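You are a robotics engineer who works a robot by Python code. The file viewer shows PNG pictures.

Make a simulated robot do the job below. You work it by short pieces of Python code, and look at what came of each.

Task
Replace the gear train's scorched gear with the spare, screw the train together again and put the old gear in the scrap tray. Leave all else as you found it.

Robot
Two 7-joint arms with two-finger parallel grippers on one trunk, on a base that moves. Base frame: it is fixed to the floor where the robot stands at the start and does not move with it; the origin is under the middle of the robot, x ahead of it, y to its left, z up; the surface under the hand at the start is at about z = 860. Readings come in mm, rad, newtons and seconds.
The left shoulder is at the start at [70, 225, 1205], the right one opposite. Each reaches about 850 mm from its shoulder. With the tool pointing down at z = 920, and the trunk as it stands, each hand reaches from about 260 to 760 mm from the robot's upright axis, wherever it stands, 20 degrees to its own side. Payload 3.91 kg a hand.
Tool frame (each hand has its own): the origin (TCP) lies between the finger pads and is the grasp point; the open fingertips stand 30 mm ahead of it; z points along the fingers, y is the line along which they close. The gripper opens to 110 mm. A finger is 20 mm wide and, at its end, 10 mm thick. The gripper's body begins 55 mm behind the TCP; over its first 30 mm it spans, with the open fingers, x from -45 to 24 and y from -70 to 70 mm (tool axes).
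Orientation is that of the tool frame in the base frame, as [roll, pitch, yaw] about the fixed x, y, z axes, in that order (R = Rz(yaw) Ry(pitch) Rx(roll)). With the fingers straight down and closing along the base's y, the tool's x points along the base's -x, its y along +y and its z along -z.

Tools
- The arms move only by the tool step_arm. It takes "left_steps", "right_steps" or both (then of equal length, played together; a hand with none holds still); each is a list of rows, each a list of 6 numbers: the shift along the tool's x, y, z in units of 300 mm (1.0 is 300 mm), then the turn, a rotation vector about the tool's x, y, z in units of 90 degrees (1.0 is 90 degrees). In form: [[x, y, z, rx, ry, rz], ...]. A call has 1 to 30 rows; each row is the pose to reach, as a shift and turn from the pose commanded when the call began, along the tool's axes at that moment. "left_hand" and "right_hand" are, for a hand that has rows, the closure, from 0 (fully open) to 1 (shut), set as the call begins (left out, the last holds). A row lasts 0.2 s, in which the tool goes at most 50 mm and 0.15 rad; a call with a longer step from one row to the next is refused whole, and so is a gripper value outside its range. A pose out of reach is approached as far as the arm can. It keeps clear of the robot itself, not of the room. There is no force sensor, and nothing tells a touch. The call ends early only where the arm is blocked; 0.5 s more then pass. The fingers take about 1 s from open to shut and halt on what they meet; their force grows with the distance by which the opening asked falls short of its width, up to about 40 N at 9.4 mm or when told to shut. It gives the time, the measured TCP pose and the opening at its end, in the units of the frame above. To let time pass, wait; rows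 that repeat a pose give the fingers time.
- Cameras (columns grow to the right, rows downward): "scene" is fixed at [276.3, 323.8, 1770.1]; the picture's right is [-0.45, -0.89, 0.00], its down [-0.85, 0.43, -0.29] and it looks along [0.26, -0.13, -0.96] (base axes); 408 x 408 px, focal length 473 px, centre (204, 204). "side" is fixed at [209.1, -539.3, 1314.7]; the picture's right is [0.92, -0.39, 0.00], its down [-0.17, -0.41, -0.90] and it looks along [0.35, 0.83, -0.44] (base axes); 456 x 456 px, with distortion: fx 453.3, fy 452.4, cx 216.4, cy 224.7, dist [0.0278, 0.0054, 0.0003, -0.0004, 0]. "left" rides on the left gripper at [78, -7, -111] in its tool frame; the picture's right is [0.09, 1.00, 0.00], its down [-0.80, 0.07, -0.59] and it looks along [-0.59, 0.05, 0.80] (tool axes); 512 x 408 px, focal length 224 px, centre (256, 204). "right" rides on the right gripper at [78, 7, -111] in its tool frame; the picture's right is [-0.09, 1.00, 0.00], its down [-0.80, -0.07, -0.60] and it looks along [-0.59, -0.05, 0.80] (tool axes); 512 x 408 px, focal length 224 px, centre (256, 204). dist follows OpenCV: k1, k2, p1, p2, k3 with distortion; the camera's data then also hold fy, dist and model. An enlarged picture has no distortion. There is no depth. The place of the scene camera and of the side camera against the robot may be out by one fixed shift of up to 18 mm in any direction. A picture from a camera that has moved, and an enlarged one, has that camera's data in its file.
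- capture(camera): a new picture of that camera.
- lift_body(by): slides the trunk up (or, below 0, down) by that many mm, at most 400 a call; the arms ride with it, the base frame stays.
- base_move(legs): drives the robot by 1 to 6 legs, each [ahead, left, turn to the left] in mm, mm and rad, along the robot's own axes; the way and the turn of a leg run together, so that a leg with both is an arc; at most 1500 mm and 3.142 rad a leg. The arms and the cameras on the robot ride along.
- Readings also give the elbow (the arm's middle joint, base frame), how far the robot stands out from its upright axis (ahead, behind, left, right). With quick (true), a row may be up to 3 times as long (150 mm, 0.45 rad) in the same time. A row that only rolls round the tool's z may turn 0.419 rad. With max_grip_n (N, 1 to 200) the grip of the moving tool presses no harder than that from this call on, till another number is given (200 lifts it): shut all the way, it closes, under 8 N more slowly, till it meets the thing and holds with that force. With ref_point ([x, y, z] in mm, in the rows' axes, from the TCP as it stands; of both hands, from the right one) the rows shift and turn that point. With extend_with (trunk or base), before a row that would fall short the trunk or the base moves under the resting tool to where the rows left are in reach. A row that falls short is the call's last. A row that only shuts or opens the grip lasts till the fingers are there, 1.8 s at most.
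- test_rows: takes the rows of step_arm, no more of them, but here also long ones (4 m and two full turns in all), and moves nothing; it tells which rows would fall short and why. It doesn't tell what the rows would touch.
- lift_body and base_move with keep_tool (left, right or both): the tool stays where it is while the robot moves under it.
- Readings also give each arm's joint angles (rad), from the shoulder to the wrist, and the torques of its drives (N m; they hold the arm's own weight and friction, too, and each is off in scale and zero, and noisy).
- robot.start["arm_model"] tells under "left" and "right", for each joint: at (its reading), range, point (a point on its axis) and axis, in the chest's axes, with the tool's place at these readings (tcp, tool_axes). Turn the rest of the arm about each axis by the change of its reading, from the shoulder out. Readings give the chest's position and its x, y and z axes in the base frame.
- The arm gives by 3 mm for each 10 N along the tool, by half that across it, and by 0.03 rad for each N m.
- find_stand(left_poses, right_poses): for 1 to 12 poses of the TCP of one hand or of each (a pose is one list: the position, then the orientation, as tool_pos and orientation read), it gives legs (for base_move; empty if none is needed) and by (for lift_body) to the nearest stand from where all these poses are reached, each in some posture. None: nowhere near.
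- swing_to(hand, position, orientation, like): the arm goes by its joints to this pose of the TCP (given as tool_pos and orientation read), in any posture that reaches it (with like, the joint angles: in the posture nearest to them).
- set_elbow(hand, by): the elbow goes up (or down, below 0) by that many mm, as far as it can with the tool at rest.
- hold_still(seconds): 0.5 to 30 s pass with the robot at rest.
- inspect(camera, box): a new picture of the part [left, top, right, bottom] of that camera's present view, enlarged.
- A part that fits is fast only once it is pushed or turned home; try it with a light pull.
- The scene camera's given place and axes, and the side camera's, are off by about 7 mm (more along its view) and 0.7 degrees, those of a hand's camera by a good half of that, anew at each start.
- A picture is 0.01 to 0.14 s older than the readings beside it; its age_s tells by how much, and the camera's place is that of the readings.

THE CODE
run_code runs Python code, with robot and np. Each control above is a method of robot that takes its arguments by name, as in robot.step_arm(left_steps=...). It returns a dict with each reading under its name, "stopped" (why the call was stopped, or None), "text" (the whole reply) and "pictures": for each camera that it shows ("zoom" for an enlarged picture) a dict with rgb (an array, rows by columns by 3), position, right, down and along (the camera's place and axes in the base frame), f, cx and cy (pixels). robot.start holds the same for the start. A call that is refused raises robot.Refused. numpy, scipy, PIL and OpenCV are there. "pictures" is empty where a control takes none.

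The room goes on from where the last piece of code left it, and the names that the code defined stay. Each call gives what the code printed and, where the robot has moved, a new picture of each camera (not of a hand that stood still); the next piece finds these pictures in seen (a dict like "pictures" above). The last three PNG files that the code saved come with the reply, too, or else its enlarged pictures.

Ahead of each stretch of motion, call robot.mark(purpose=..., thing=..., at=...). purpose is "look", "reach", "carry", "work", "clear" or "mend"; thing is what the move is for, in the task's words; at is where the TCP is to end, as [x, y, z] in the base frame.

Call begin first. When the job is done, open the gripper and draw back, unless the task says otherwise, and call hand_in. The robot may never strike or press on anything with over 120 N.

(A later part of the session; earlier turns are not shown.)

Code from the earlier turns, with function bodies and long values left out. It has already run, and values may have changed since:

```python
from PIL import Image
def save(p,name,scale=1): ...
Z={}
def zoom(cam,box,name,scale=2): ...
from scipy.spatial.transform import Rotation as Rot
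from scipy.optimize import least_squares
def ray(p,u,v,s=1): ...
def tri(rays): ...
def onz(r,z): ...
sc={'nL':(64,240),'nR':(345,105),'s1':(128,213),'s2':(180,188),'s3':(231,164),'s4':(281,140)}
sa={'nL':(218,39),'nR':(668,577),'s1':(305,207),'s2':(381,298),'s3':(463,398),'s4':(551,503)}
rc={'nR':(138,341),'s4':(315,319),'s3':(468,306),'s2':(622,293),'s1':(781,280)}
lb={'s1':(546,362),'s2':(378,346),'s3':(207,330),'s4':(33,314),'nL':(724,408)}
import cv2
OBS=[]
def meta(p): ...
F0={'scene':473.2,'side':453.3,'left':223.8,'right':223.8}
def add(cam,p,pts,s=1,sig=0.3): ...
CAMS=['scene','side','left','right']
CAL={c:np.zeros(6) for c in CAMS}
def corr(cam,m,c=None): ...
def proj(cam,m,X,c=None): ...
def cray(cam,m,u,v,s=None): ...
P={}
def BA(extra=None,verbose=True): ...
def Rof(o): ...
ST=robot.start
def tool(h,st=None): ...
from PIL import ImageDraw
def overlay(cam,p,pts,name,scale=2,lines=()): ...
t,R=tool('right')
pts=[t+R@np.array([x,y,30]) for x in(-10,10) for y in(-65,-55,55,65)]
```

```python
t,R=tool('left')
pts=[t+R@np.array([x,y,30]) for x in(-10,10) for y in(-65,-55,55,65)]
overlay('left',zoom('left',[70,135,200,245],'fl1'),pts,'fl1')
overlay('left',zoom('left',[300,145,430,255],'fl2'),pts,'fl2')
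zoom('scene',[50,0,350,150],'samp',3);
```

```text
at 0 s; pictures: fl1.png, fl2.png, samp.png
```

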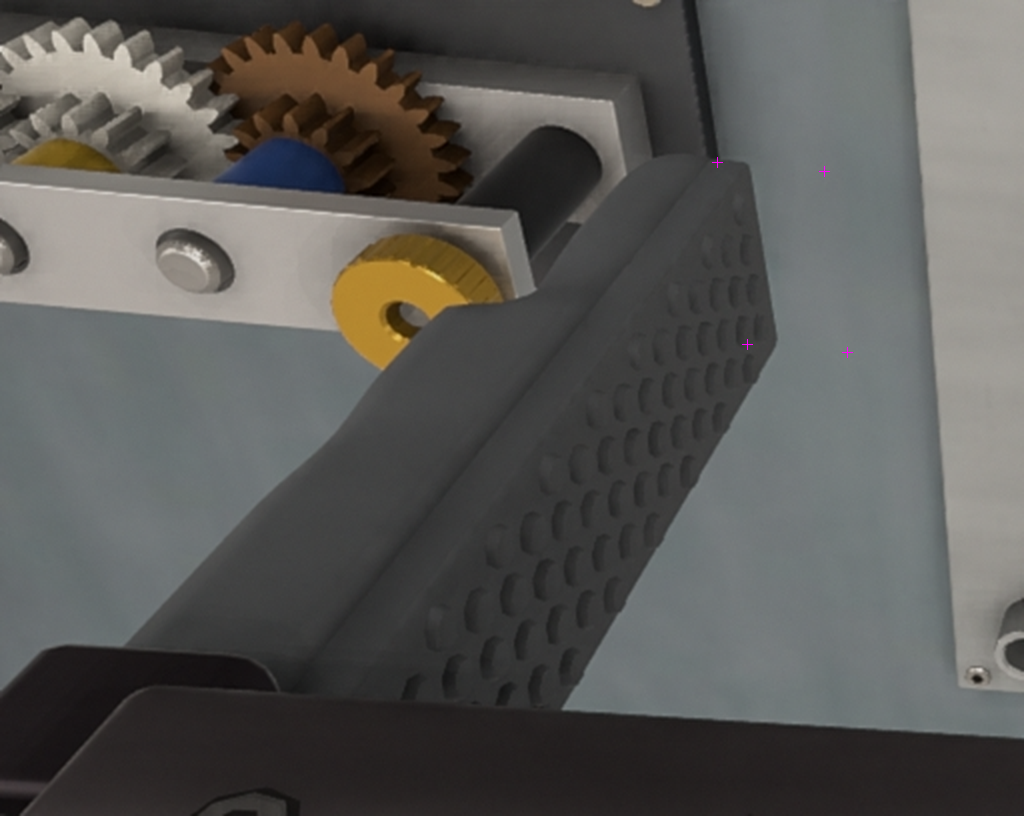

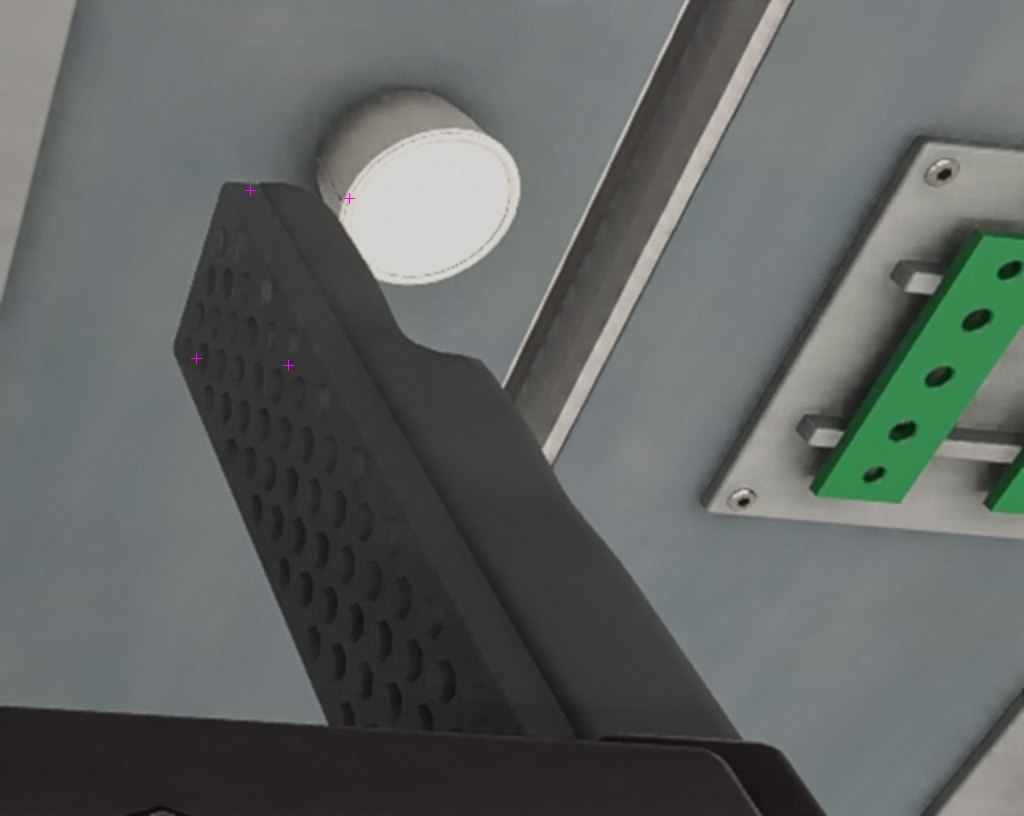

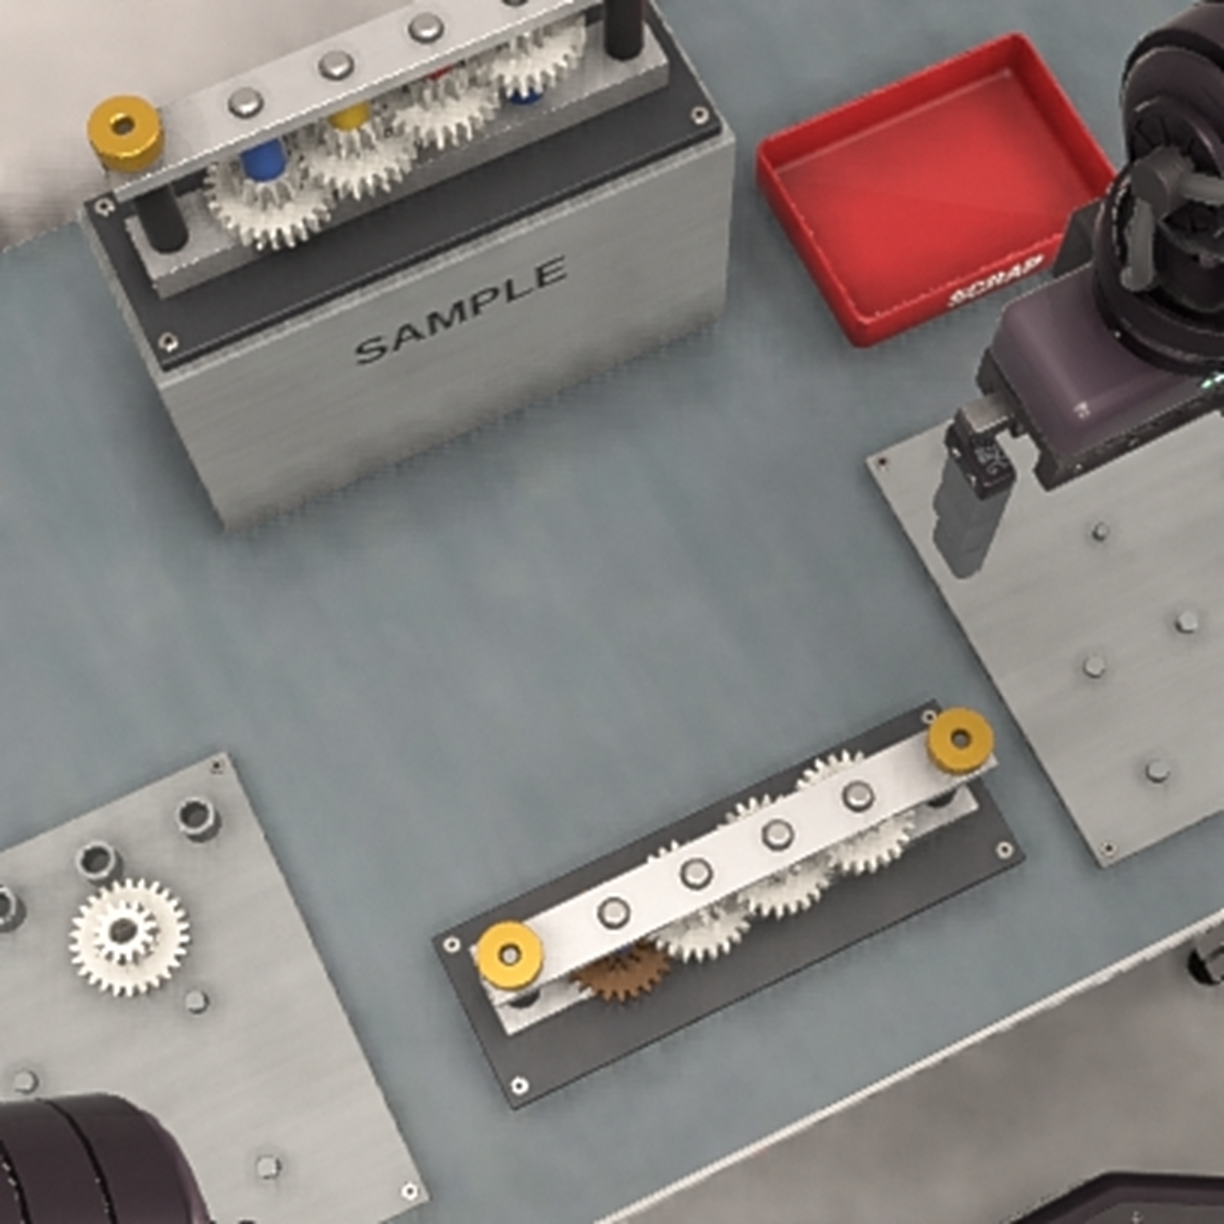

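```python
KNOWN={}
def addtip(cam,p,hand,d,st=None,tag='0',s=2,sig=0.4):
    t,R=tool(hand,st); w=(st or ST)[hand+'_grip_width']/2
    for (sx,sy),uv in d.items():
        n=f'tip{hand[0]}{tag}{sx:+d}{sy:+d}'
        KNOWN[n]=t+R@np.array([sx*9.7,sy*(w+0.1),29.7]); P[n]=KNOWN[n].copy()
        add(cam,p,{n:uv},s,sig)
addtip('right',Z['fr1'],'right',{(1,-1):(666,180),(-1,-1):(725,360)})
addtip('right',Z['fr2'],'right',{(1,1):(220,148),(-1,1):(191,343)})
addtip('left',Z['fl1'],'left',{(1,-1):(749,164),(-1,-1):(778,341)})
addtip('left',Z['fl2'],'left',{(1,1):(223,183),(-1,1):(173,350)})
addtip('side',Z['fs'],'right',{(1,1):(192,626),(-1,1):(296,614)})
def ex(D,C):
    return np.concatenate([(D[n]-KNOWN[n])/0.4 for n in KNOWN])
r=BA(ex)
```

```text
rms 0.4171405256001419
scene [-2.18 11.19 18.72] [-0.81 -0.16  0.75] sd [2.23 2.72 1.03] [0.18 0.15 0.1 ]
side [-8.7   9.84  0.72] [-0.31  0.3   0.03] sd [1.57 1.25 2.33] [0.09 0.12 0.11]
left [6.22 0.99 0.11] [ 0.08 -0.03  0.08] sd [0.42 0.51 0.68] [0.15 0.1  0.07]
right [-0.29  0.37  7.57] [-0.1  -0.49  0.2 ] sd [0.4  0.42 0.58] [0.12 0.11 0.09]
Lfl [627.65 566.13 866.72] [1.36 0.93 0.91]
Lfr [623.44 375.97 866.72] [1.02 0.68 0.91]
Lnl [402.76 570.57 866.72] [0.91 0.86 0.91]
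Lnr [398.87 380.29 866.73] [0.77 0.55 0.91]
Rfl [616.23  12.75 866.72] [0.89 0.7  0.91]
Rfr [ 611.18 -232.17  866.73] [1.14 1.26 0.91]
Rnl [390.95  17.23 866.71] [0.64 0.56 0.91]
Rnr [ 385.81 -227.94  866.72] [0.87 1.14 0.91]
Tfl [491.87 313.82 868.8 ] [0.8  0.57 0.87]
Tfr [486.61  60.32 868.81] [0.69 0.54 0.87]
Tnl [418.03 315.26 868.8 ] [0.71 0.5  0.87]
Tnr [412.76  61.77 868.8 ] [0.63 0.51 0.87]
gfl [523.05 515.09 872.87] [1.26 0.75 1.63]
gfr [521.38 430.62 872.87] [1.18 0.64 1.63]
gnl [439.07 516.99 872.87] [1.12 0.77 1.63]
gnr [437.19 432.5  872.87] [0.96 0.6  1.63]
k1 [600.64 394.55 881.16] [0.99 0.64 0.96]
k2 [601.61 444.06 881.14] [1.12 0.69 0.96]
k3 [602.68 493.74 881.14] [1.21 0.76 0.96]
k4 [603.58 543.41 881.14] [1.27 0.84 0.96]
nL [454.36 295.48 957.94] [0.65 0.49 0.78]
nR [449.84  80.12 957.65] [0.5  0.43 0.86]
p11 [412.97 -22.51 869.71] [0.65 0.62 0.91]
p12 [412.   -74.61 869.69] [0.68 0.72 0.91]
p13 [ 411.04 -126.48  869.69] [0.73 0.84 0.91]
p14 [ 409.69 -181.71  877.92] [0.78 0.97 0.97]
p21 [472.71 -23.74 869.7 ] [0.68 0.64 0.91]
p22 [471.72 -75.67 869.7 ] [0.71 0.74 0.91]
p23 [ 470.59 -127.44  869.71] [0.75 0.86 0.91]
p24 [ 469.25 -183.19  878.37] [0.81 1.02 0.97]
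p31 [531.74 -63.03 871.21] [0.77 0.75 1.03]
p32 [ 530.24 -142.77  871.31] [0.83 0.93 1.02]
s1 [453.14 247.43 945.63] [0.55 0.43 0.66]
s2 [452.37 207.69 945.62] [0.53 0.42 0.66]
s3 [451.54 168.28 945.63] [0.52 0.41 0.67]
s4 [450.79 128.75 945.63] [0.51 0.42 0.67]
spare [563.56 445.8  884.61] [1.09 0.66 1.15]
tipl0+1+1 [ 346.2   532.28 1099.17] [0.32 0.33 0.38]
tipl0+1-1 [ 346.23  421.91 1099.28] [0.3  0.35 0.38]
tipl0-1+1 [ 365.43  532.37 1099.07] [0.33 0.34 0.37]
tipl0-1-1 [ 365.35  421.9  1099.09] [0.33 0.34 0.37]
tipr0+1+1 [ 470.28   84.86 1099.27] [0.3  0.33 0.36]
tipr0+1-1 [ 470.15  -25.62 1099.58] [0.31 0.33 0.37]
tipr0-1+1 [ 489.53   84.91 1099.14] [0.3  0.33 0.36]
tipr0-1-1 [ 489.39  -25.76 1099.49] [0.32 0.33 0.37]
at 0 s; pictures: none, as the robot has not moved
```

```python
def rect(cam,p,c,half=40,res=0.1,ax=None):
    # plan view on plane z=c[2]; up = +x, right = -y
    n=int(2*half/res); a=(np.arange(n)+.5)*res-half
    e1,e2=(np.array([0,-1.,0]),np.array([-1.,0,0])) if ax is None else ax
    X=np.asarray(c,float)+a[None,:,None]*e1+a[:,None,None]*e2
    uv=proj(cam,p,X)-0.5
    return cv2.remap(np.asarray(p['rgb']).astype(np.uint8),uv[...,0].astype(np.float32),uv[...,1].astype(np.float32),cv2.INTER_CUBIC)
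SIZE={'scene':(408,408),'side':(456,456),'left':(512,408),'right':(512,408)}
def look(cam,X,rad=30,full=None):
    full=full or robot.capture(camera=cam)['pictures'][cam]
    X=np.asarray(X,float)
    uv=proj(cam,full,X); o,_=corr(cam,full)
    pts=proj(cam,full,X+rad*np.array([[1,0,0],[-1,0,0],[0,1,0],[0,-1,0],[0,0,.5],[0,0,-.5]]))
    W,H=SIZE[cam]; hh=max(np.abs(pts-uv)[:,1].max(),np.abs(pts-uv)[:,0].max()*H/W,H/12); hw=hh*W/H
    hh=min(hh,H/2);hw=min(hw,W/2)
    u=np.clip(uv[0],hw,W-hw);v=np.clip(uv[1],hh,H-hh)
    return robot.inspect(camera=cam,box=[int(round(a)) for a in(u-hw,v-hh,u+hw,v+hh)])['pictures']['zoom']
def circ(c,r,n=60):
    a=np.linspace(0,2*np.pi,n);return np.asarray(c,float)+np.stack([r*np.cos(a),r*np.sin(a),0*a],1)
def grid(im,half,res,step=5):
    im=im.copy();n=im.shape[0]
    for k in np.arange(-half//step*step,half+1,step):
        q=int(round((k+half)/res))
        for j in np.arange(-half//step*step,half+1,step):
            cv2.circle(im,(q,int(round((j+half)/res))),1 if (k or j) else 3,(255,0,255),-1)
    return im
ps=look('scene',P['spare'],40); pl=look('left',P['spare'],40); pd=look('side',P['spare']-[0,0,8],40)
A=[grid(rect('scene',ps,P['spare']-[0,0,dz],35,.14),35,.14) for dz in(0,11)]
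B=[grid(rect('left',pl,P['spare']-[0,0,dz],35,.14),35,.14) for dz in(0,11)]
Image.fromarray(np.vstack([np.hstack(A),np.hstack(B)])).save('o1.png')
c=P['spare']
overlay('side',pd,[],'o2',2,[circ(c,14),circ(c-[0,0,11],29.5),circ(c-[0,0,19.5],29.5)])
pn=look('side',P['nR']-[0,0,15],36)
c=P['nR']
overlay('side',pn,[],'o3',2,[circ(c,15),circ(c-[0,0,11],15),circ(c-[0,0,16],9)])
```

```text
at 0 s; pictures: o1.png, o2.png, o3.png
```

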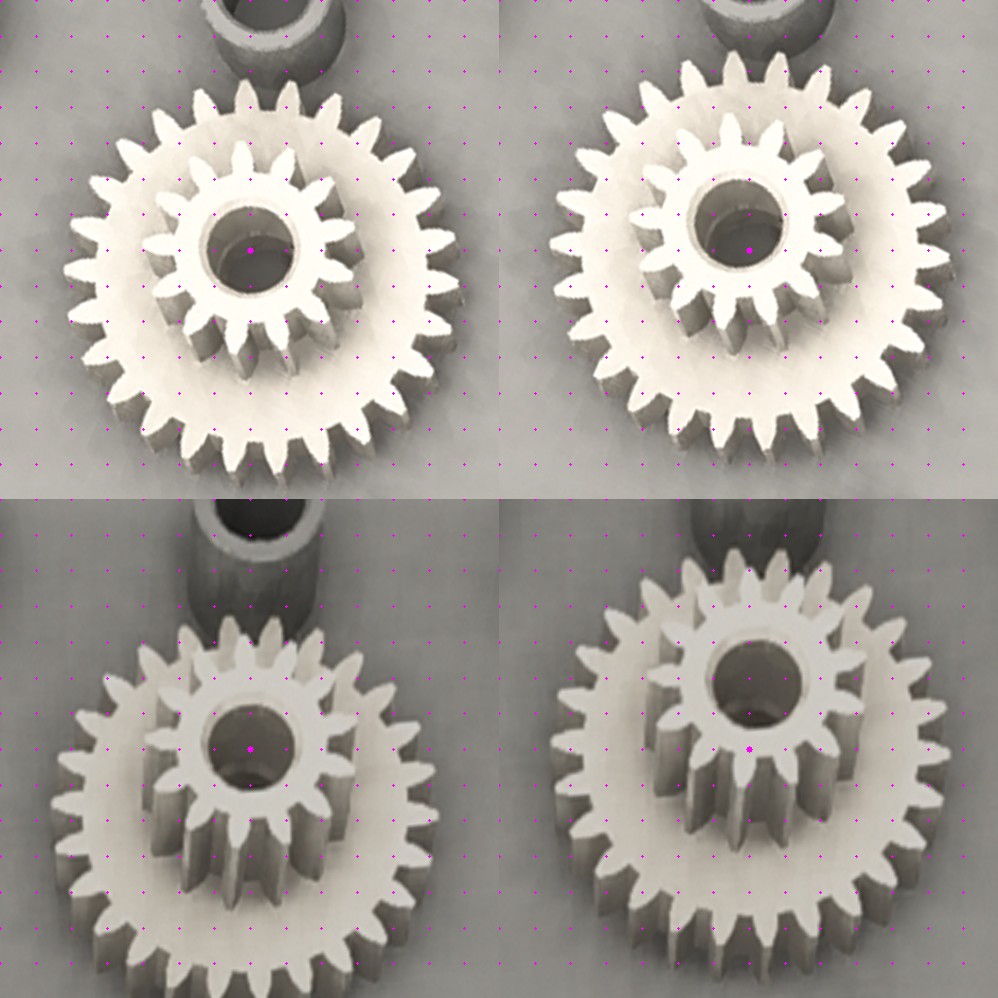

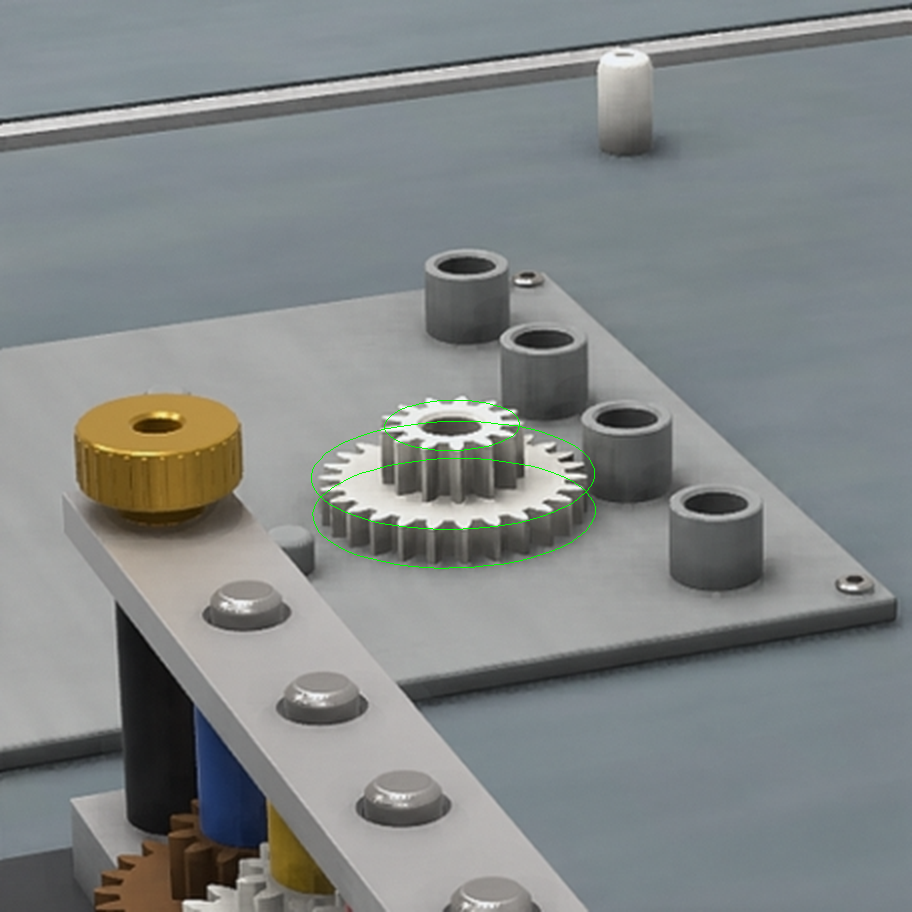

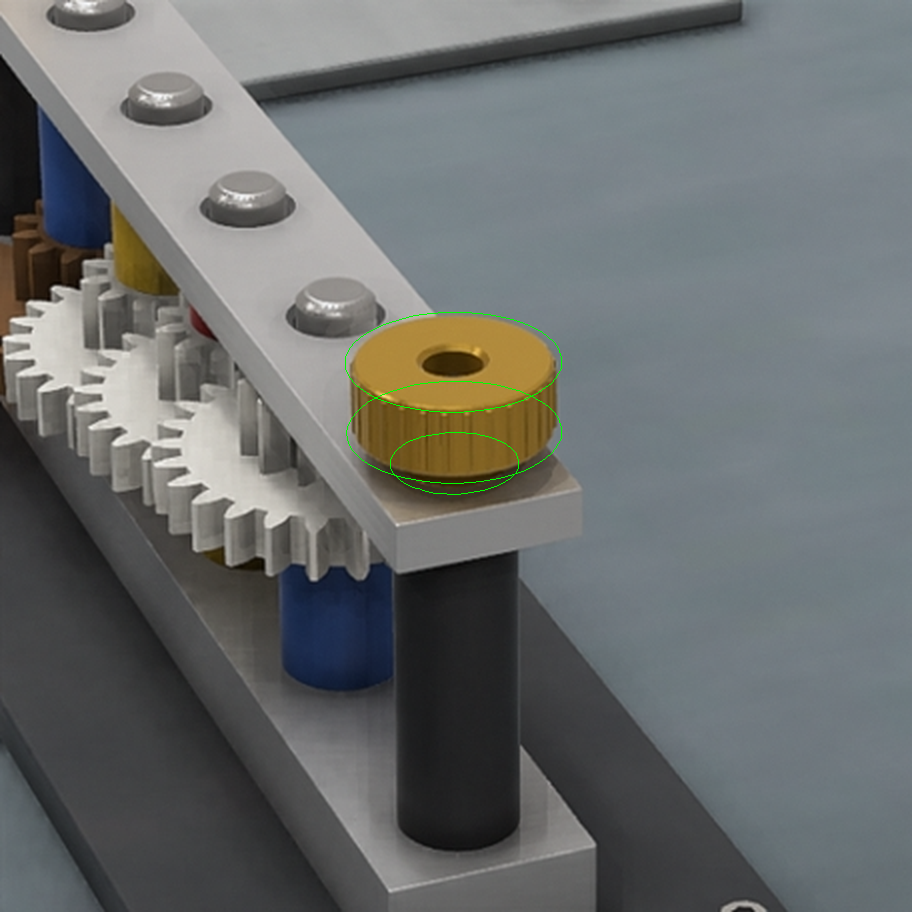

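```python
def T(*a): return tri([cray(c,p,u,v,s) for c,p,(u,v),s in a])
print('bridge near',T(('side',pn,(397,526),2),('right',Z['c'],(77,277),2)))
print('bridge far',T(('side',pn,(581,489),2),('right',Z['c'],(76,393),2)))
print('bar near',T(('side',pn,(388,890),2),('right',Z['c'],(57,252),2)))
print('bar far',T(('side',pn,(595,846),2),('right',Z['c'],(58,366),2)))
b=T(('side',pn,(397,526),2),('right',Z['c'],(77,277),2))[0]
def onv(r,xy):
    o,d=r; s=np.dot(np.asarray(xy)[:2]-o[:2],d[:2])/np.dot(d[:2],d[:2]); return o+s*d
print('bridge bottom',onv(cray('side',pn,397,574,2),b))
print('rest1 near',T(('side',Z['f'],(455,279),2),('right',Z['g'],(844,675),2)),'far',T(('side',Z['f'],(528,263),2),('right',Z['g'],(855,763),2)))
print('rest2 near',T(('side',Z['f'],(695,524),2),('right',Z['g'],(423,703),2)), onz(cray('side',Z['f'],783,497,2),871))
for nm,uv in (('nl',(858,322)),('fl',(760,148)),('fr',(1016,35))): print('tray',nm,onz(cray('scene',Z['samp'],*uv,3),890))
print('tray',T(('scene',Z['samp'],(858,322),3),('side',Z['f'],(634,184),2)),T(('scene',Z['samp'],(760,148),3),('side',Z['f'],(818,138),2)))
for uv in ((226,528),(722,316)): print('sample base',onz(cray('scene',Z['samp'],*uv,3),860))
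print('sample nut',T(('scene',Z['samp'],(122,124),3),('side',Z['i'],(157,103),2)))
def rows_for(h,poses,st=None):
    t,R=tool(h,st)
    return [list(R.T@(np.asarray(p)-t)/300)+list(Rot.from_matrix(R.T@Q).as_rotvec()/(np.pi/2)) for p,Q in poses]
def down(yaw):  # yaw (deg) about the vertical from the start attitude (camera toward the robot)
    return Rot.from_euler('z',yaw,degrees=True).as_matrix()@np.diag([-1.,1,-1])
print(robot.test_rows(right_steps=rows_for('right',[([450,80,1050],down(-90)),([450,80,978],down(-170))]))['text'])
print(robot.test_rows(right_steps=rows_for('right',[([450,295,1050],down(0)),([450,295,978],down(0)),([563,445,950],down(0))]))['text'])
```

```text
bridge near (array([435.65,  66.17, 941.87]), array([0.03, 0.03]))
bridge far (array([463.22,  65.73, 941.93]), array([0.33, 0.33]))
bar near (array([433.7 ,  66.41, 883.24]), array([0.16, 0.16]))
bar far (array([465.66,  66.15, 882.7 ]), array([0.27, 0.27]))
bridge bottom [435.54  66.21 934.32]
rest1 near (array([573.68, -23.45, 871.61]), array([0.01, 0.01])) far (array([612.63, -24.93, 870.95]), array([0.47, 0.47]))
rest2 near (array([ 569.98, -191.04,  871.58]), array([0.41, 0.41])) [ 609.9  -192.32  871.  ]
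tray nl [680.17  -6.3  890.  ]
tray fl [791.99 -11.   890.  ]
tray fr [ 790.3  -163.02  890.  ]
tray (array([682.32,  -7.94, 886.31]), array([0.39, 0.39])) (array([792.75, -11.51, 888.58]), array([0.09, 0.09]))
sample base [739.37 320.84 860.  ]
sample base [730.14  42.9  860.  ]
sample nut (array([ 783.39,  289.11, 1108.81]), array([0.17, 0.17]))
every row is in reach
right hand would fall short: row 1, 2, 3 (row 1: the arm would meet the robot's body; short by 209.0 mm and 0.0 rad; no clear posture reaches the last pose from here; it does with the base 0.0 mm ahead and 450.0 to the left; with extend_with the robot looks for a place from which the rows are in reach)
at 0 s; pictures: scene, side
```

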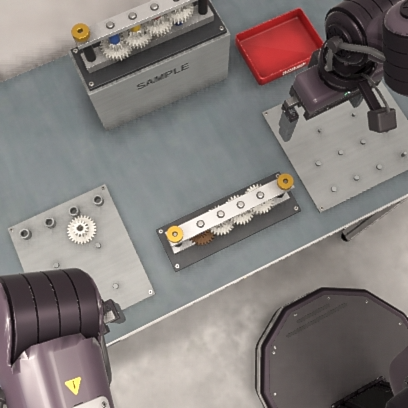

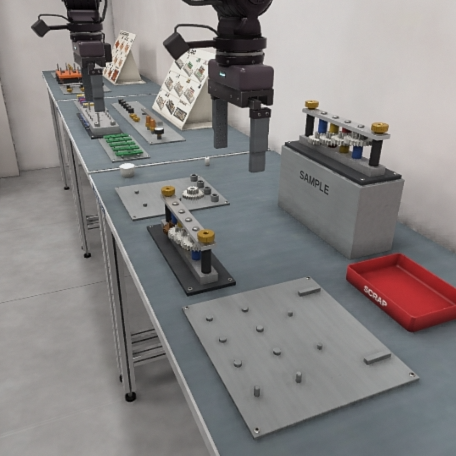

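```python
def test(h,poses):
    try: return robot.test_rows(**{h+'_steps':rows_for(h,poses)})['text']
    except robot.Refused as e: return 'REF '+str(e)
for y in (100,130,170,190,210,250):
    print('R',y,test('right',[([452,y,1040],down(0)),([452,y,920],down(0))])[:230])
for y in (295,250,190,130,80,0,-60,-110):
    print('L',y,test('left',[([452,295,1060],down(0)),([452,y,1040],down(0)),([452,y,920],down(0))])[:230])
print(test('left',[([452,250,1040],down(0)),([600,50,1040],down(0)),([730,-70,930],down(0))]))
print(test('right',[([600,-50,1040],down(0)),([730,-70,930],down(0))]))
print(test('left',[([452,250,1040],down(0)),([563,445,1000],down(0)),([563,445,900],down(0))]))
print(robot.find_stand(left_poses=[[452,80,975,np.pi,0,np.pi],[563,445,905,np.pi,0,np.pi],[452,250,920,np.pi,0,np.pi],[730,-70,930,np.pi,0,np.pi]]))
print(robot.find_stand(right_poses=[[452,80,975,np.pi,0,np.pi],[452,250,920,np.pi,0,np.pi],[730,-70,930,np.pi,0,np.pi],[590,-108,905,np.pi,0,np.pi/2]],left_poses=[[452,128,975,np.pi,0,np.pi],[563,445,905,np.pi,0,np.pi],[452,250,920,np.pi,0,np.pi]]))
```

```text
R 100 every row is in reach
R 130 right hand would fall short: row 1 (row 1: the arm would meet the robot's body; short by 42.0 mm and 0.0 rad; another posture of the arm reaches the last pose; with extend_with the robot looks for a place from which the rows are i
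R 170 right hand would fall short: row 1, 2 (row 1: the arm would meet the robot's body; short by 85.0 mm and 0.0 rad; no clear posture reaches the last pose from here; it does with the base 71.0 mm ahead and 71.0 to the left; it does w
R 190 right hand would fall short: row 1, 2 (row 1: the arm would meet the robot's body; short by 109.0 mm and 0.0 rad; no clear posture reaches the last pose from here; it does with the base 0.0 mm ahead and 100.0 to the left; it does 
R 210 right hand would fall short: row 1, 2 (row 1: the arm would meet the robot's body; short by 128.0 mm and 0.0 rad; no clear posture reaches the last pose from here; it does with the base 0.0 mm ahead and 100.0 to the left; it does 
R 250 right hand would fall short: row 1, 2 (row 1: the arm would meet the robot's body; short by 166.0 mm and 0.0 rad; no clear posture reaches the last pose from here; it does with the base 0.0 mm ahead and 100.0 to the left; it does 
L 295 every row is in reach
L 250 every row is in reach
L 190 every row is in reach
L 130 left hand would fall short: row 2, 3 (row 2: the arm would meet the other arm; short by 7.0 mm and 0.0 rad; the last pose is in reach with the trunk moved by 100.0 mm; with extend_with the robot looks for a place from which the ro
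L 80 left hand would fall short: row 2, 3 (row 2: the arm would meet the other arm; short by 57.0 mm and 0.0 rad; the last pose is in reach with the trunk moved by 150.0 mm; with extend_with the robot looks for a place from which the r
L 0 left hand would fall short: row 2, 3 (row 2: the arm would meet the other arm; short by 135.0 mm and 0.0 rad; the last pose is in reach with the trunk moved by 100.0 mm; with extend_with the robot looks for a place from which the 
L -60 left hand would fall short: row 2, 3 (row 2: the arm would meet the other arm; short by 195.0 mm and 0.0 rad; the last pose is in reach with the trunk moved by 150.0 mm; with extend_with the robot looks for a place from which the 
L -110 left hand would fall short: row 2, 3 (row 2: the arm would meet the other arm; short by 244.0 mm and 0.0 rad; the last pose is in reach with the trunk moved by 150.0 mm; with extend_with the robot looks for a place from which the 
left hand would fall short: row 2, 3 (row 2: joint 2, 5 at its end (1 is at the shoulder); short by 149.0 mm and 0.0 rad; no clear posture reaches the last pose from here; it does with the base 200.0 mm ahead and 0.0 to the left and the trunk moved by 150.0; with extend_with the robot looks for a place from which the rows are in reach)
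right hand would fall short: row 1, 2 (row 1: joint 3, 7 at its end (1 is at the shoulder); short by 96.0 mm and 0.0 rad; no clear posture reaches the last pose from here; it does with the base 100.0 mm ahead and 0.0 to the left; it does with the tool turned by [0.367, -0.367, 0.0] rad about the base axes; with extend_with the robot looks for a place from which the rows are in reach)
every row is in reach
{'stopped': None, 'text': 'legs: [[75.0, -75.0, 0.0], [0.0, 0.0, -0.524]]\nby: 100.0', 'legs': [[75.0, -75.0, 0.0], [0.0, 0.0, -0.524]], 'by': 100.0, 'pictures': {}}
{'stopped': None, 'text': 'legs: [[150.0, 0.0, 0.0], [0.0, 0.0, 0.524]]\nby: 0.0', 'legs': [[150.0, 0.0, 0.0], [0.0, 0.0, 0.524]], 'by': 0.0, 'pictures': {}}
at 0 s; pictures: scene, side
```

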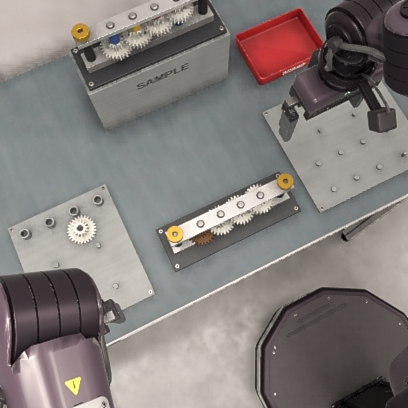

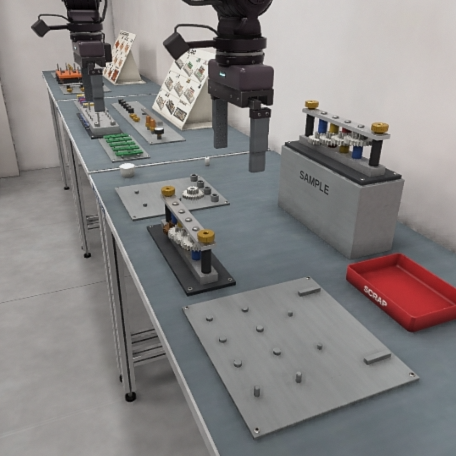

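```python
def yawrows(h,seq):
    t,R=tool(h)
    out=[]
    for p,y in seq:
        out.append(list(R.T@(np.asarray(p,float)-t)/300)+[0,0,-y/90])
    return out
nL=P['nL'].copy();nR=P['nR'].copy()
def sq(n,t0,y0,y1):
    s=[]
    for f in np.linspace(0,1,9)[1:]:
        s.append((t0+(n+[0,0,70]-t0)*f,y0*f))
    s.append((n+[0,0,19],y0))
    for y in np.linspace(y0,y1,13)[1:]: s.append((n+[0,0,19],y))
    return s
for y0,y1 in((-270,0),(-300,0),(-330,30)):
    a=yawrows('left',sq(nL,tool('left')[0],y0,y1));b=yawrows('right',sq(nR,tool('right')[0],y0,y1))
    print(y0,y1,'both',robot.test_rows(left_steps=a,right_steps=b)['text'])
    print('  left',robot.test_rows(left_steps=a)['text'])
    print('  right',robot.test_rows(right_steps=b)['text'])
```

```text
-270 0 both every row is in reach
  left every row is in reach
  right every row is in reach
-300 0 both every row is in reach
  left every row is in reach
  right every row is in reach
-330 30 both left hand would fall short: row 8, 9 (row 8: joint 2, 7 at its end (1 is at the shoulder); short by 5.0 mm and 0.14 rad; another posture of the arm reaches the last pose; with extend_with the robot looks for a place from which the rows are in reach)
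right hand would fall short: row 21 (row 21: the arm would meet the robot's body; short by 0.0 mm and 0.297 rad; another posture of the arm reaches the last pose; with extend_with the robot looks for a place from which the rows are in reach)
  left left hand would fall short: row 8, 9 (row 8: joint 2, 7 at its end (1 is at the shoulder); short by 5.0 mm and 0.14 rad; another posture of the arm reaches the last pose; with extend_with the robot looks for a place from which the rows are in reach)
  right right hand would fall short: row 21 (row 21: the arm would meet the robot's body; short by 0.0 mm and 0.297 rad; another posture of the arm reaches the last pose; with extend_with the robot looks for a place from which the rows are in reach)
at 0 s; pictures: scene, side
```

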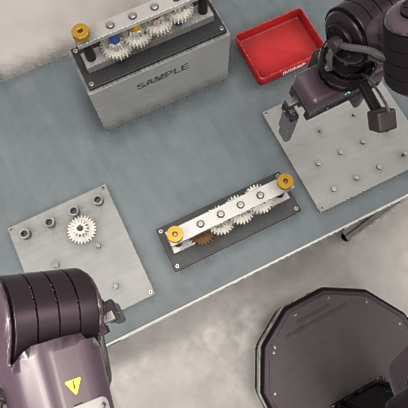

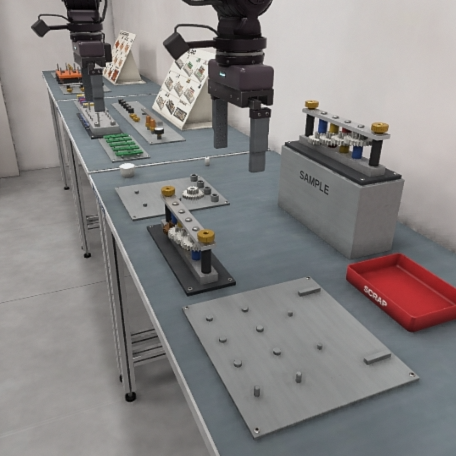

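```python
CMD={h:dict(t=tool(h)[0].copy(),R=down(0),yaw=0.0) for h in('left','right')}
LOG=[]
def state(r):
    global ST
    ST=r; LOG.append({k:v for k,v in r.items() if k!='pictures'}); return r
def myaw(h,st=None):
    t,R=tool(h,st); E=Rot.from_matrix(R@down(CMD[h]['yaw']).T).as_rotvec()
    return CMD[h]['yaw']+np.degrees(E[2]),np.degrees(E[:2])
def rep(hs=('left','right')):
    if ST['stopped']: print('STOPPED',ST['stopped'])
    for h in hs:
        y,tl=myaw(h)
        print(f"t={ST['t']:.1f}",h,'pos',np.array(ST[h+'_tool_pos']),'err',np.array(ST[h+'_tool_pos'])-CMD[h]['t'],f"yaw {y:.1f}/{CMD[h]['yaw']:.1f}",'tilt',tl,'w',ST[h+'_grip_width'],'tq7',ST[h+'_joint torques'][6])
def jrep(hs=('left','right')):
    for h in hs: print(h,'q',np.array(ST[h+'_joint angles']),'elbow',ST[h+'_elbow'],'chest',ST['chest position'])
TILT={'left':np.zeros(3),'right':np.zeros(3)}
def Rcmd(h,y): return Rot.from_rotvec(TILT[h]).as_matrix()@down(y)
def mkrows(h,seq):
    c=CMD[h]
    return [[float(a) for a in list(c['R'].T@(np.asarray(p,float)-c['t'])/300)+list(Rot.from_matrix(c['R'].T@Rcmd(h,y)).as_rotvec()/(np.pi/2))] for p,y in seq]
def play(seqs,w=None,**kw):
    # seqs: hand -> [(pos,yaw)...]; w: hand -> opening in mm
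    n=max(len(s) for s in seqs.values())
    args=dict(kw)
    for h,s in seqs.items():
        s=list(s)+[s[-1]]*(n-len(s)); args[h+'_steps']=mkrows(h,s)
        if w and h in w: args[h+'_hand']=float(np.clip(1-w[h]/110,0,1))
    r=state(robot.step_arm(**args))
    for h,s in seqs.items():
        CMD[h]=dict(t=np.array(s[-1][0],float),R=Rcmd(h,s[-1][1]),yaw=float(s[-1][1]))
    if r['stopped']: print('STOPPED',r['stopped'],r['text'])
    return r
def line(h,p,y=None,n=None,v=35,wv=8.2,start=None):
    p0,y0=start or (CMD[h]['t'],CMD[h]['yaw']); y=y0 if y is None else y; p=np.asarray(p,float);p0=np.asarray(p0,float)
    n=n or max(1,int(np.ceil(max(np.linalg.norm(p-p0)/v,abs(y-y0)/wv))))
    return [(p0+(p-p0)*f,y0+(y-y0)*f) for f in np.arange(1,n+1)/n]
robot.mark(purpose='reach',thing="the gear train's two thumb nuts",at=[454,295,976])
r=play({'left':line('left',[440,335,1065],-140,n=17),'right':line('right',[458,62,1065],-140,n=17)},w={'left':70,'right':70})
rep();jrep();print(r['pictures'].keys())
```

```text
t=4.7 left pos [ 438.2  333.2 1066.4] err [-1.8 -1.8  1.4] yaw -140.0/-140.0 tilt [-0.11  0.36] w 70.1 tq7 -0.04
t=4.7 right pos [ 457.9   60.8 1066.6] err [-0.1 -1.2  1.6] yaw -139.8/-140.0 tilt [-0.21  0.2 ] w 69.9 tq7 -0.04
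left q [-0.35  2.37  0.35  1.96 -1.14  0.63 -0.06] elbow [162.1, 430.7, 1404.4] chest [4.3, 2.6, 1204.7]
right q [ 2.22 -0.02 -1.96  1.5  -1.23  0.67 -0.77] elbow [315.0, -199.1, 1378.2] chest [4.3, 2.6, 1204.7]
dict_keys([])
at 5 s; pictures: scene, right, left, side
```

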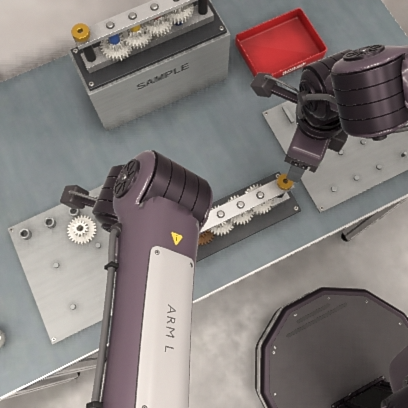

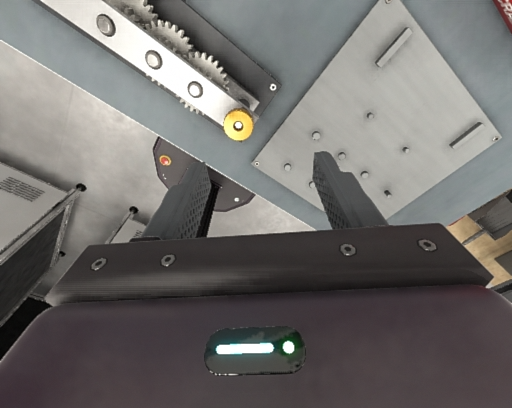

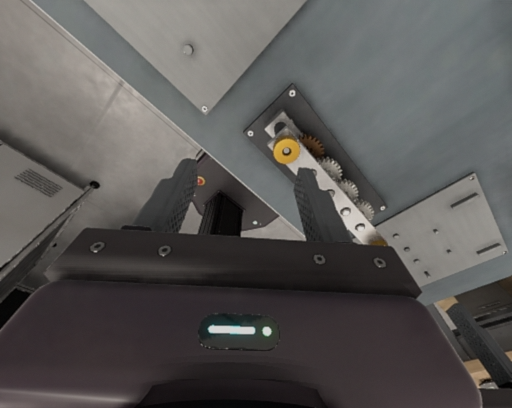

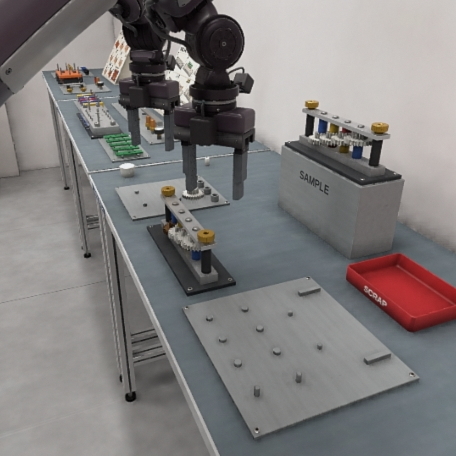

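```python
from scipy import ndimage as ndi
def pick(cam,p,X,kind):
    half={'screw':9,'shaft':10,'nut':20,'peg':10}[kind];res=half/100
    im=rect(cam,p,X,half,res); g=cv2.GaussianBlur(im.astype(np.float32),(0,0),1.5)
    a=(np.arange(200)+.5)*res-half
    gray=g.mean(2)
    an=np.linspace(0,2*np.pi,48,endpoint=False)
    def ring(img,cx,cy,r): return ndi.map_coordinates(img,[(cy+r*np.sin(an)+half)/res-.5,(cx+r*np.cos(an)+half)/res-.5],order=1,mode='nearest')
    if kind=='screw':
        sc=cv2.GaussianBlur(gray,(0,0),2.6/res)-cv2.GaussianBlur(gray,(0,0),1.1/res)
        sc[(a[None,:]**2+a[:,None]**2)>5**2]=-99
        iy,ix=np.unravel_index(sc.argmax(),sc.shape); c=np.array([a[ix],a[iy]])
        for it in range(4):
            m=((a[None,:]-c[0])**2+(a[:,None]-c[1])**2)<2.5**2
            lo=gray[m].min();hi=np.percentile(ring(gray,*c,2.7),30)
            wgt=np.clip((lo+0.6*(hi-lo)-gray)/(0.3*(hi-lo)+1e-6),0,1)*m
            c=np.array([(wgt*a[None,:]).sum(),(wgt*a[:,None]).sum()])/max(wgt.sum(),1e-6)
        r=1.7
    else:
        gx=cv2.Sobel(g,cv2.CV_32F,1,0);gy=cv2.Sobel(g,cv2.CV_32F,0,1)
        rr={'shaft':(3.2,4.4),'nut':(13,14.5),'peg':(4.4,5.6)}[kind]
        def score(q):
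            s=0
            for ch in range(3): s=s+(ring(gx[...,ch],*q)*np.cos(an)+ring(gy[...,ch],*q)*np.sin(an))**2
            return np.mean(np.minimum(np.sqrt(s),60)**.5)
        best=max(((score((x,y,r)),x,y,r) for x in np.arange(-3,3.1,.4) for y in np.arange(-3,3.1,.4) for r in np.linspace(*rr,4)))
        from scipy.optimize import minimize
        q=minimize(lambda q:-score(q),best[1:],method='Nelder-Mead',options=dict(xatol=.02,fatol=1e-3,initial_simplex=np.array(best[1:])+np.vstack([np.zeros(3),.2*np.eye(3)]))).x
        c=q[:2];r=q[2]
    Xn=np.asarray(X)+np.array([-c[1],-c[0],0])
    im=im.copy();cv2.circle(im,(int((c[0]+half)/res*16),int((c[1]+half)/res*16)),int(r/res*16),(255,0,255),1,cv2.LINE_AA,4)
    return Xn,r,im
def kindof(n): return 'screw' if n[0] in 'RLT' else 'shaft' if n[0]=='s' else 'nut' if n[0]=='n' else 'peg'
PEND=[];VIEW=[0]
def survey(d,name='sheet'):
    PEND.clear();tiles=[];VIEW[0]+=1
    for cam,names in d.items():
        full=robot.capture(camera=cam)['pictures'][cam]
        for n in names:
            uv=proj(cam,full,P[n]);W,H=SIZE[cam]
            if not(5<uv[0]<W-5 and 5<uv[1]<H-5): continue
            k=kindof(n);p=look(cam,P[n],22 if k=='nut' else 11,full)
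            Xn,r,im=pick(cam,p,P[n],k)
            u,v=proj(cam,p,Xn)
            PEND.append(dict(cam=cam,m=meta(p),n=n,u=u,v=v,sig=0.3,view=VIEW[0]))
            cv2.putText(im,f'{len(PEND)-1} {cam[:2]} {n} r{r:.1f}',(3,14),0,.5,(0,255,0),1);d_=Xn-P[n]
            cv2.putText(im,f'{d_[0]:.1f} {d_[1]:.1f}',(3,194),0,.5,(0,255,0),1);tiles.append(im)
    while len(tiles)%6: tiles.append(np.zeros_like(tiles[0]))
    Image.fromarray(np.vstack([np.hstack(tiles[i:i+6]) for i in range(0,len(tiles),6)])).save(name+'.png')
def accept(bad=()):
    for i,o in enumerate(PEND):
        if i not in bad: OBS.append(o)
    PEND.clear()
survey({'right':['Tfr','Rnl','Rfr','Rfl','nR','s4','s3','s2','p11','p21'],'left':['Tnl','Tfl','Tfr','Lnr','Rfl','Rfr','nL','s3','s4','gnr'],'scene':['Lnl','Lfl','Tfr','Tnr','Rnl','Rfl','nR','s4','s3'],'side':['Rnl','Rnr','Rfr','Rfl','Tnr','Tfr','Tnl','Lfr','Lnr','Lnl','nL','nR','s1','s4']})
```

```text
at 5 s; pictures: sheet.png
```

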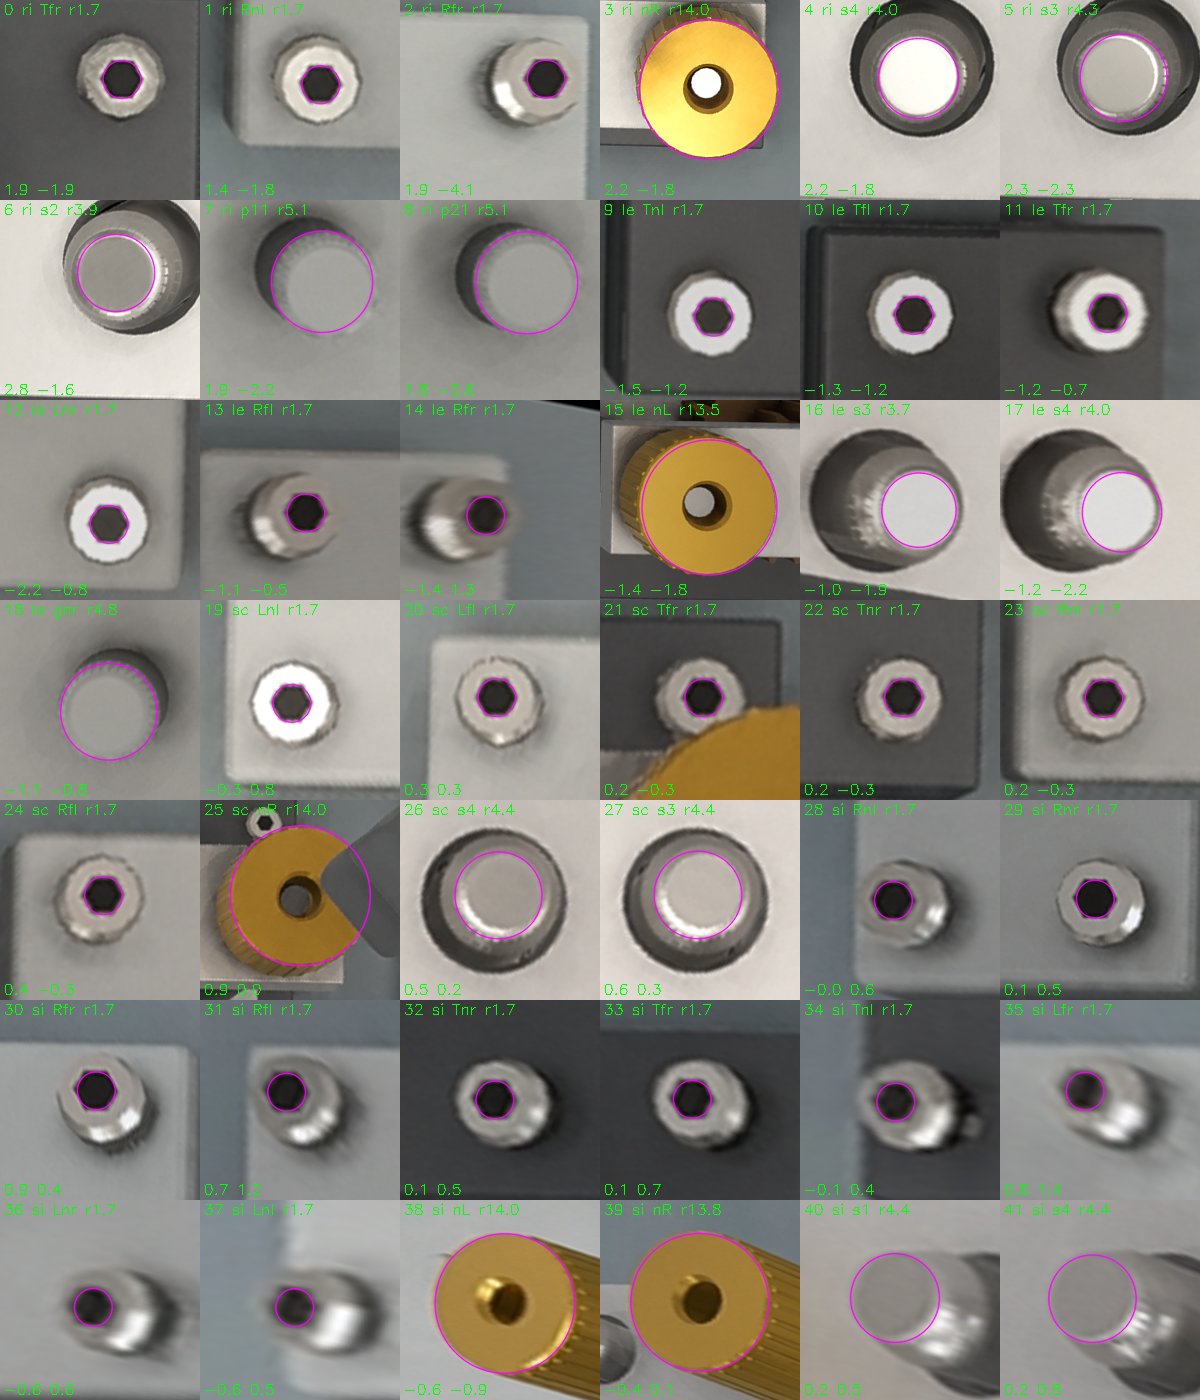

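```python
accept(bad=(25,5))
DV={}
def BA(verbose=True,show=None,sp_v=0.4,sr_v=0.002):
    names=sorted({o['n'] for o in OBS}); ix={n:i for i,n in enumerate(names)}
    views=sorted({(o['cam'],o['view']) for o in OBS if o['cam'] in('left','right') and not o['n'].startswith('tip')})
    vi=np.array([views.index((o['cam'],o['view'])) if (o['cam'] in('left','right') and not o['n'].startswith('tip')) else len(views) for o in OBS])
    R0=np.array([corr(o['cam'],o['m'],np.zeros(6))[1] for o in OBS]);O0=np.array([o['m']['position'] for o in OBS])
    ci=np.array([CAMS.index(o['cam']) for o in OBS]);pi=np.array([ix[o['n']] for o in OBS])
    uv=np.array([[(o['u']-o['m']['cx'])/o['m']['f'],(o['v']-o['m']['cy'])/o['m']['f']] for o in OBS])
    w=np.array([F0[o['cam']]/o['sig'] for o in OBS]);nv=len(views);b=24+6*nv
    piv=np.array([0,0,135.])
    def res(x,only=False):
        C=x[:24].reshape(4,6);V=np.vstack([x[24:b].reshape(-1,6),np.zeros(6)]);X=x[b:].reshape(-1,3)
        dR=Rot.from_rotvec(C[:,3:]).as_matrix();vR=Rot.from_rotvec(V[:,3:]).as_matrix()
        q=np.einsum('nj,njk->nk',X[pi]-O0,R0)
        q=np.einsum('nj,njk->nk',q-piv-V[vi,:3],vR[vi])+piv-C[ci,:3]
        q=np.einsum('nj,njk->nk',q,dR[ci])
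        r=(q[:,:2]/q[:,2:]-uv)*w[:,None]
        if only: return r
        out=[r.ravel(),(V[:-1,:3]/sp_v).ravel(),(V[:-1,3:]/sr_v).ravel()]
        for i,c in enumerate(CAMS):
            sp,sr=(12,0.012) if i<2 else (4,0.006)
            out+=[C[i,:3]/sp,C[i,3:]/sr]
        for grp in (['Rnr','Rnl','Rfr','Rfl','Lnr','Lnl','Lfr','Lfl'],['Tnr','Tnl','Tfr','Tfl'],['s1','s2','s3','s4'],['p11','p12','p13','p21','p22','p23'],['gnr','gnl','gfr','gfl'],['k1','k2','k3','k4']):
            z=np.array([X[ix[g]][2] for g in grp]);out.append((z-z.mean())/0.1)
        out+=[(X[ix[n]]-KNOWN[n])/0.5 for n in KNOWN]
        return np.concatenate(out)
    x0=np.concatenate([np.concatenate([CAL[c] for c in CAMS])]+[DV.get(v,np.zeros(6)) for v in views]+[P[n] for n in names])
    s=least_squares(res,x0,x_scale='jac',loss='soft_l1',f_scale=2,max_nfev=30)
    for i,c in enumerate(CAMS): CAL[c]=s.x[6*i:6*i+6]
    for i,v in enumerate(views): DV[v]=s.x[24+6*i:30+6*i]
    for n in names: P[n]=s.x[b+3*ix[n]:b+3+3*ix[n]]
    r=res(s.x,True); sd=np.sqrt(np.diag(np.linalg.pinv(s.jac.T@s.jac)))
    if verbose:
        print('rms',np.sqrt((r**2).mean()))
        for i,c in enumerate(CAMS): print(c,CAL[c][:3],np.degrees(CAL[c][3:]),'sd',sd[6*i:6*i+3],np.degrees(sd[6*i+3:6*i+6]))
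        for v in views: print(v,DV[v][:3],np.degrees(DV[v][3:]))
        for n in (show or ['nL','nR','s1','s2','s3','s4','spare','Tnl','Rnl']): print(n,P[n],sd[b+3*ix[n]:b+3+3*ix[n]])
        for o,rr in zip(OBS,r):
            if np.abs(rr).max()>2.5: print('out',o['cam'],o['view'],o['n'],rr)
BA()
```

```text
rms 0.4208403063130416
scene [ 0.01 10.59 18.44] [-0.83 -0.28  0.61] sd [1.88 2.2  1.15] [0.14 0.12 0.09]
side [-6.14 10.31  1.19] [-0.27  0.16 -0.04] sd [1.33 1.03 1.86] [0.07 0.09 0.08]
left [ 5.65  0.83 -0.41] [0.09 0.13 0.03] sd [0.43 0.48 0.61] [0.12 0.1  0.1 ]
right [-1.01  0.76  7.95] [-0.05 -0.39 -0.01] sd [0.4  0.43 0.55] [0.12 0.11 0.11]
('left', 0) [-0.37  0.07 -0.49] [ 0.01 -0.08 -0.07]
('left', 1) [ 0.06 -0.64  0.07] [0.03 0.07 0.06]
('right', 0) [ 0.06  0.57 -0.18] [-0.02 -0.01  0.09]
('right', 1) [-0.85  0.23  0.18] [-0.01 -0.06 -0.15]
nL [454.13 294.61 958.32] [0.39 0.39 0.65]
nR [450.38  79.44 957.91] [0.34 0.4  0.65]
s1 [453.21 246.73 946.18] [0.36 0.39 0.58]
s2 [452.67 207.05 946.16] [0.33 0.37 0.58]
s3 [451.87 167.57 946.18] [0.33 0.37 0.58]
s4 [451.18 127.99 946.2 ] [0.32 0.36 0.58]
spare [563.12 445.52 885.01] [0.8  0.64 1.05]
Tnl [417.89 314.52 869.35] [0.42 0.41 0.71]
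Rnl [391.6  16.5 867.4] [0.45 0.52 0.73]
at 5 s; pictures: none, as the robot has not moved
```

```python
r=play({'left':line('left',P['nL']+[1,1,44],-280,n=17),'right':line('right',P['nR']+[0,1,44],-280,n=17)},w={'left':44,'right':44})
rep();jrep()
survey({'right':['Tfr','Tnr','Rnl','Rfl','nR','s4','s3','s2','p11','p21'],'left':['Tnl','Tfl','Lnr','Lfr','nL','s1','s2','s3','gnr']})
```

```text
t=8.7 left pos [ 452.8  293.5 1003.8] err [-2.33 -2.11  1.48] yaw -280.4/-280.0 tilt [-0.05  0.04] w 44.1 tq7 -0.07
t=8.7 right pos [ 450.2   77.5 1002.6] err [-0.18 -2.94  0.69] yaw -280.1/-280.0 tilt [-0.13  0.23] w 43.8 tq7 -0.02
left q [-0.59  2.38  0.48  1.97 -1.05  0.48 -2.36] elbow [208.0, 425.5, 1378.8] chest [5.4, 1.2, 1204.6]
right q [ 2.03 -0.05 -1.91  1.48 -1.25  0.49  1.71] elbow [340.2, -188.7, 1332.0] chest [5.4, 1.2, 1204.6]
at 9 s; pictures: scene, right, left, side, sheet.png
```

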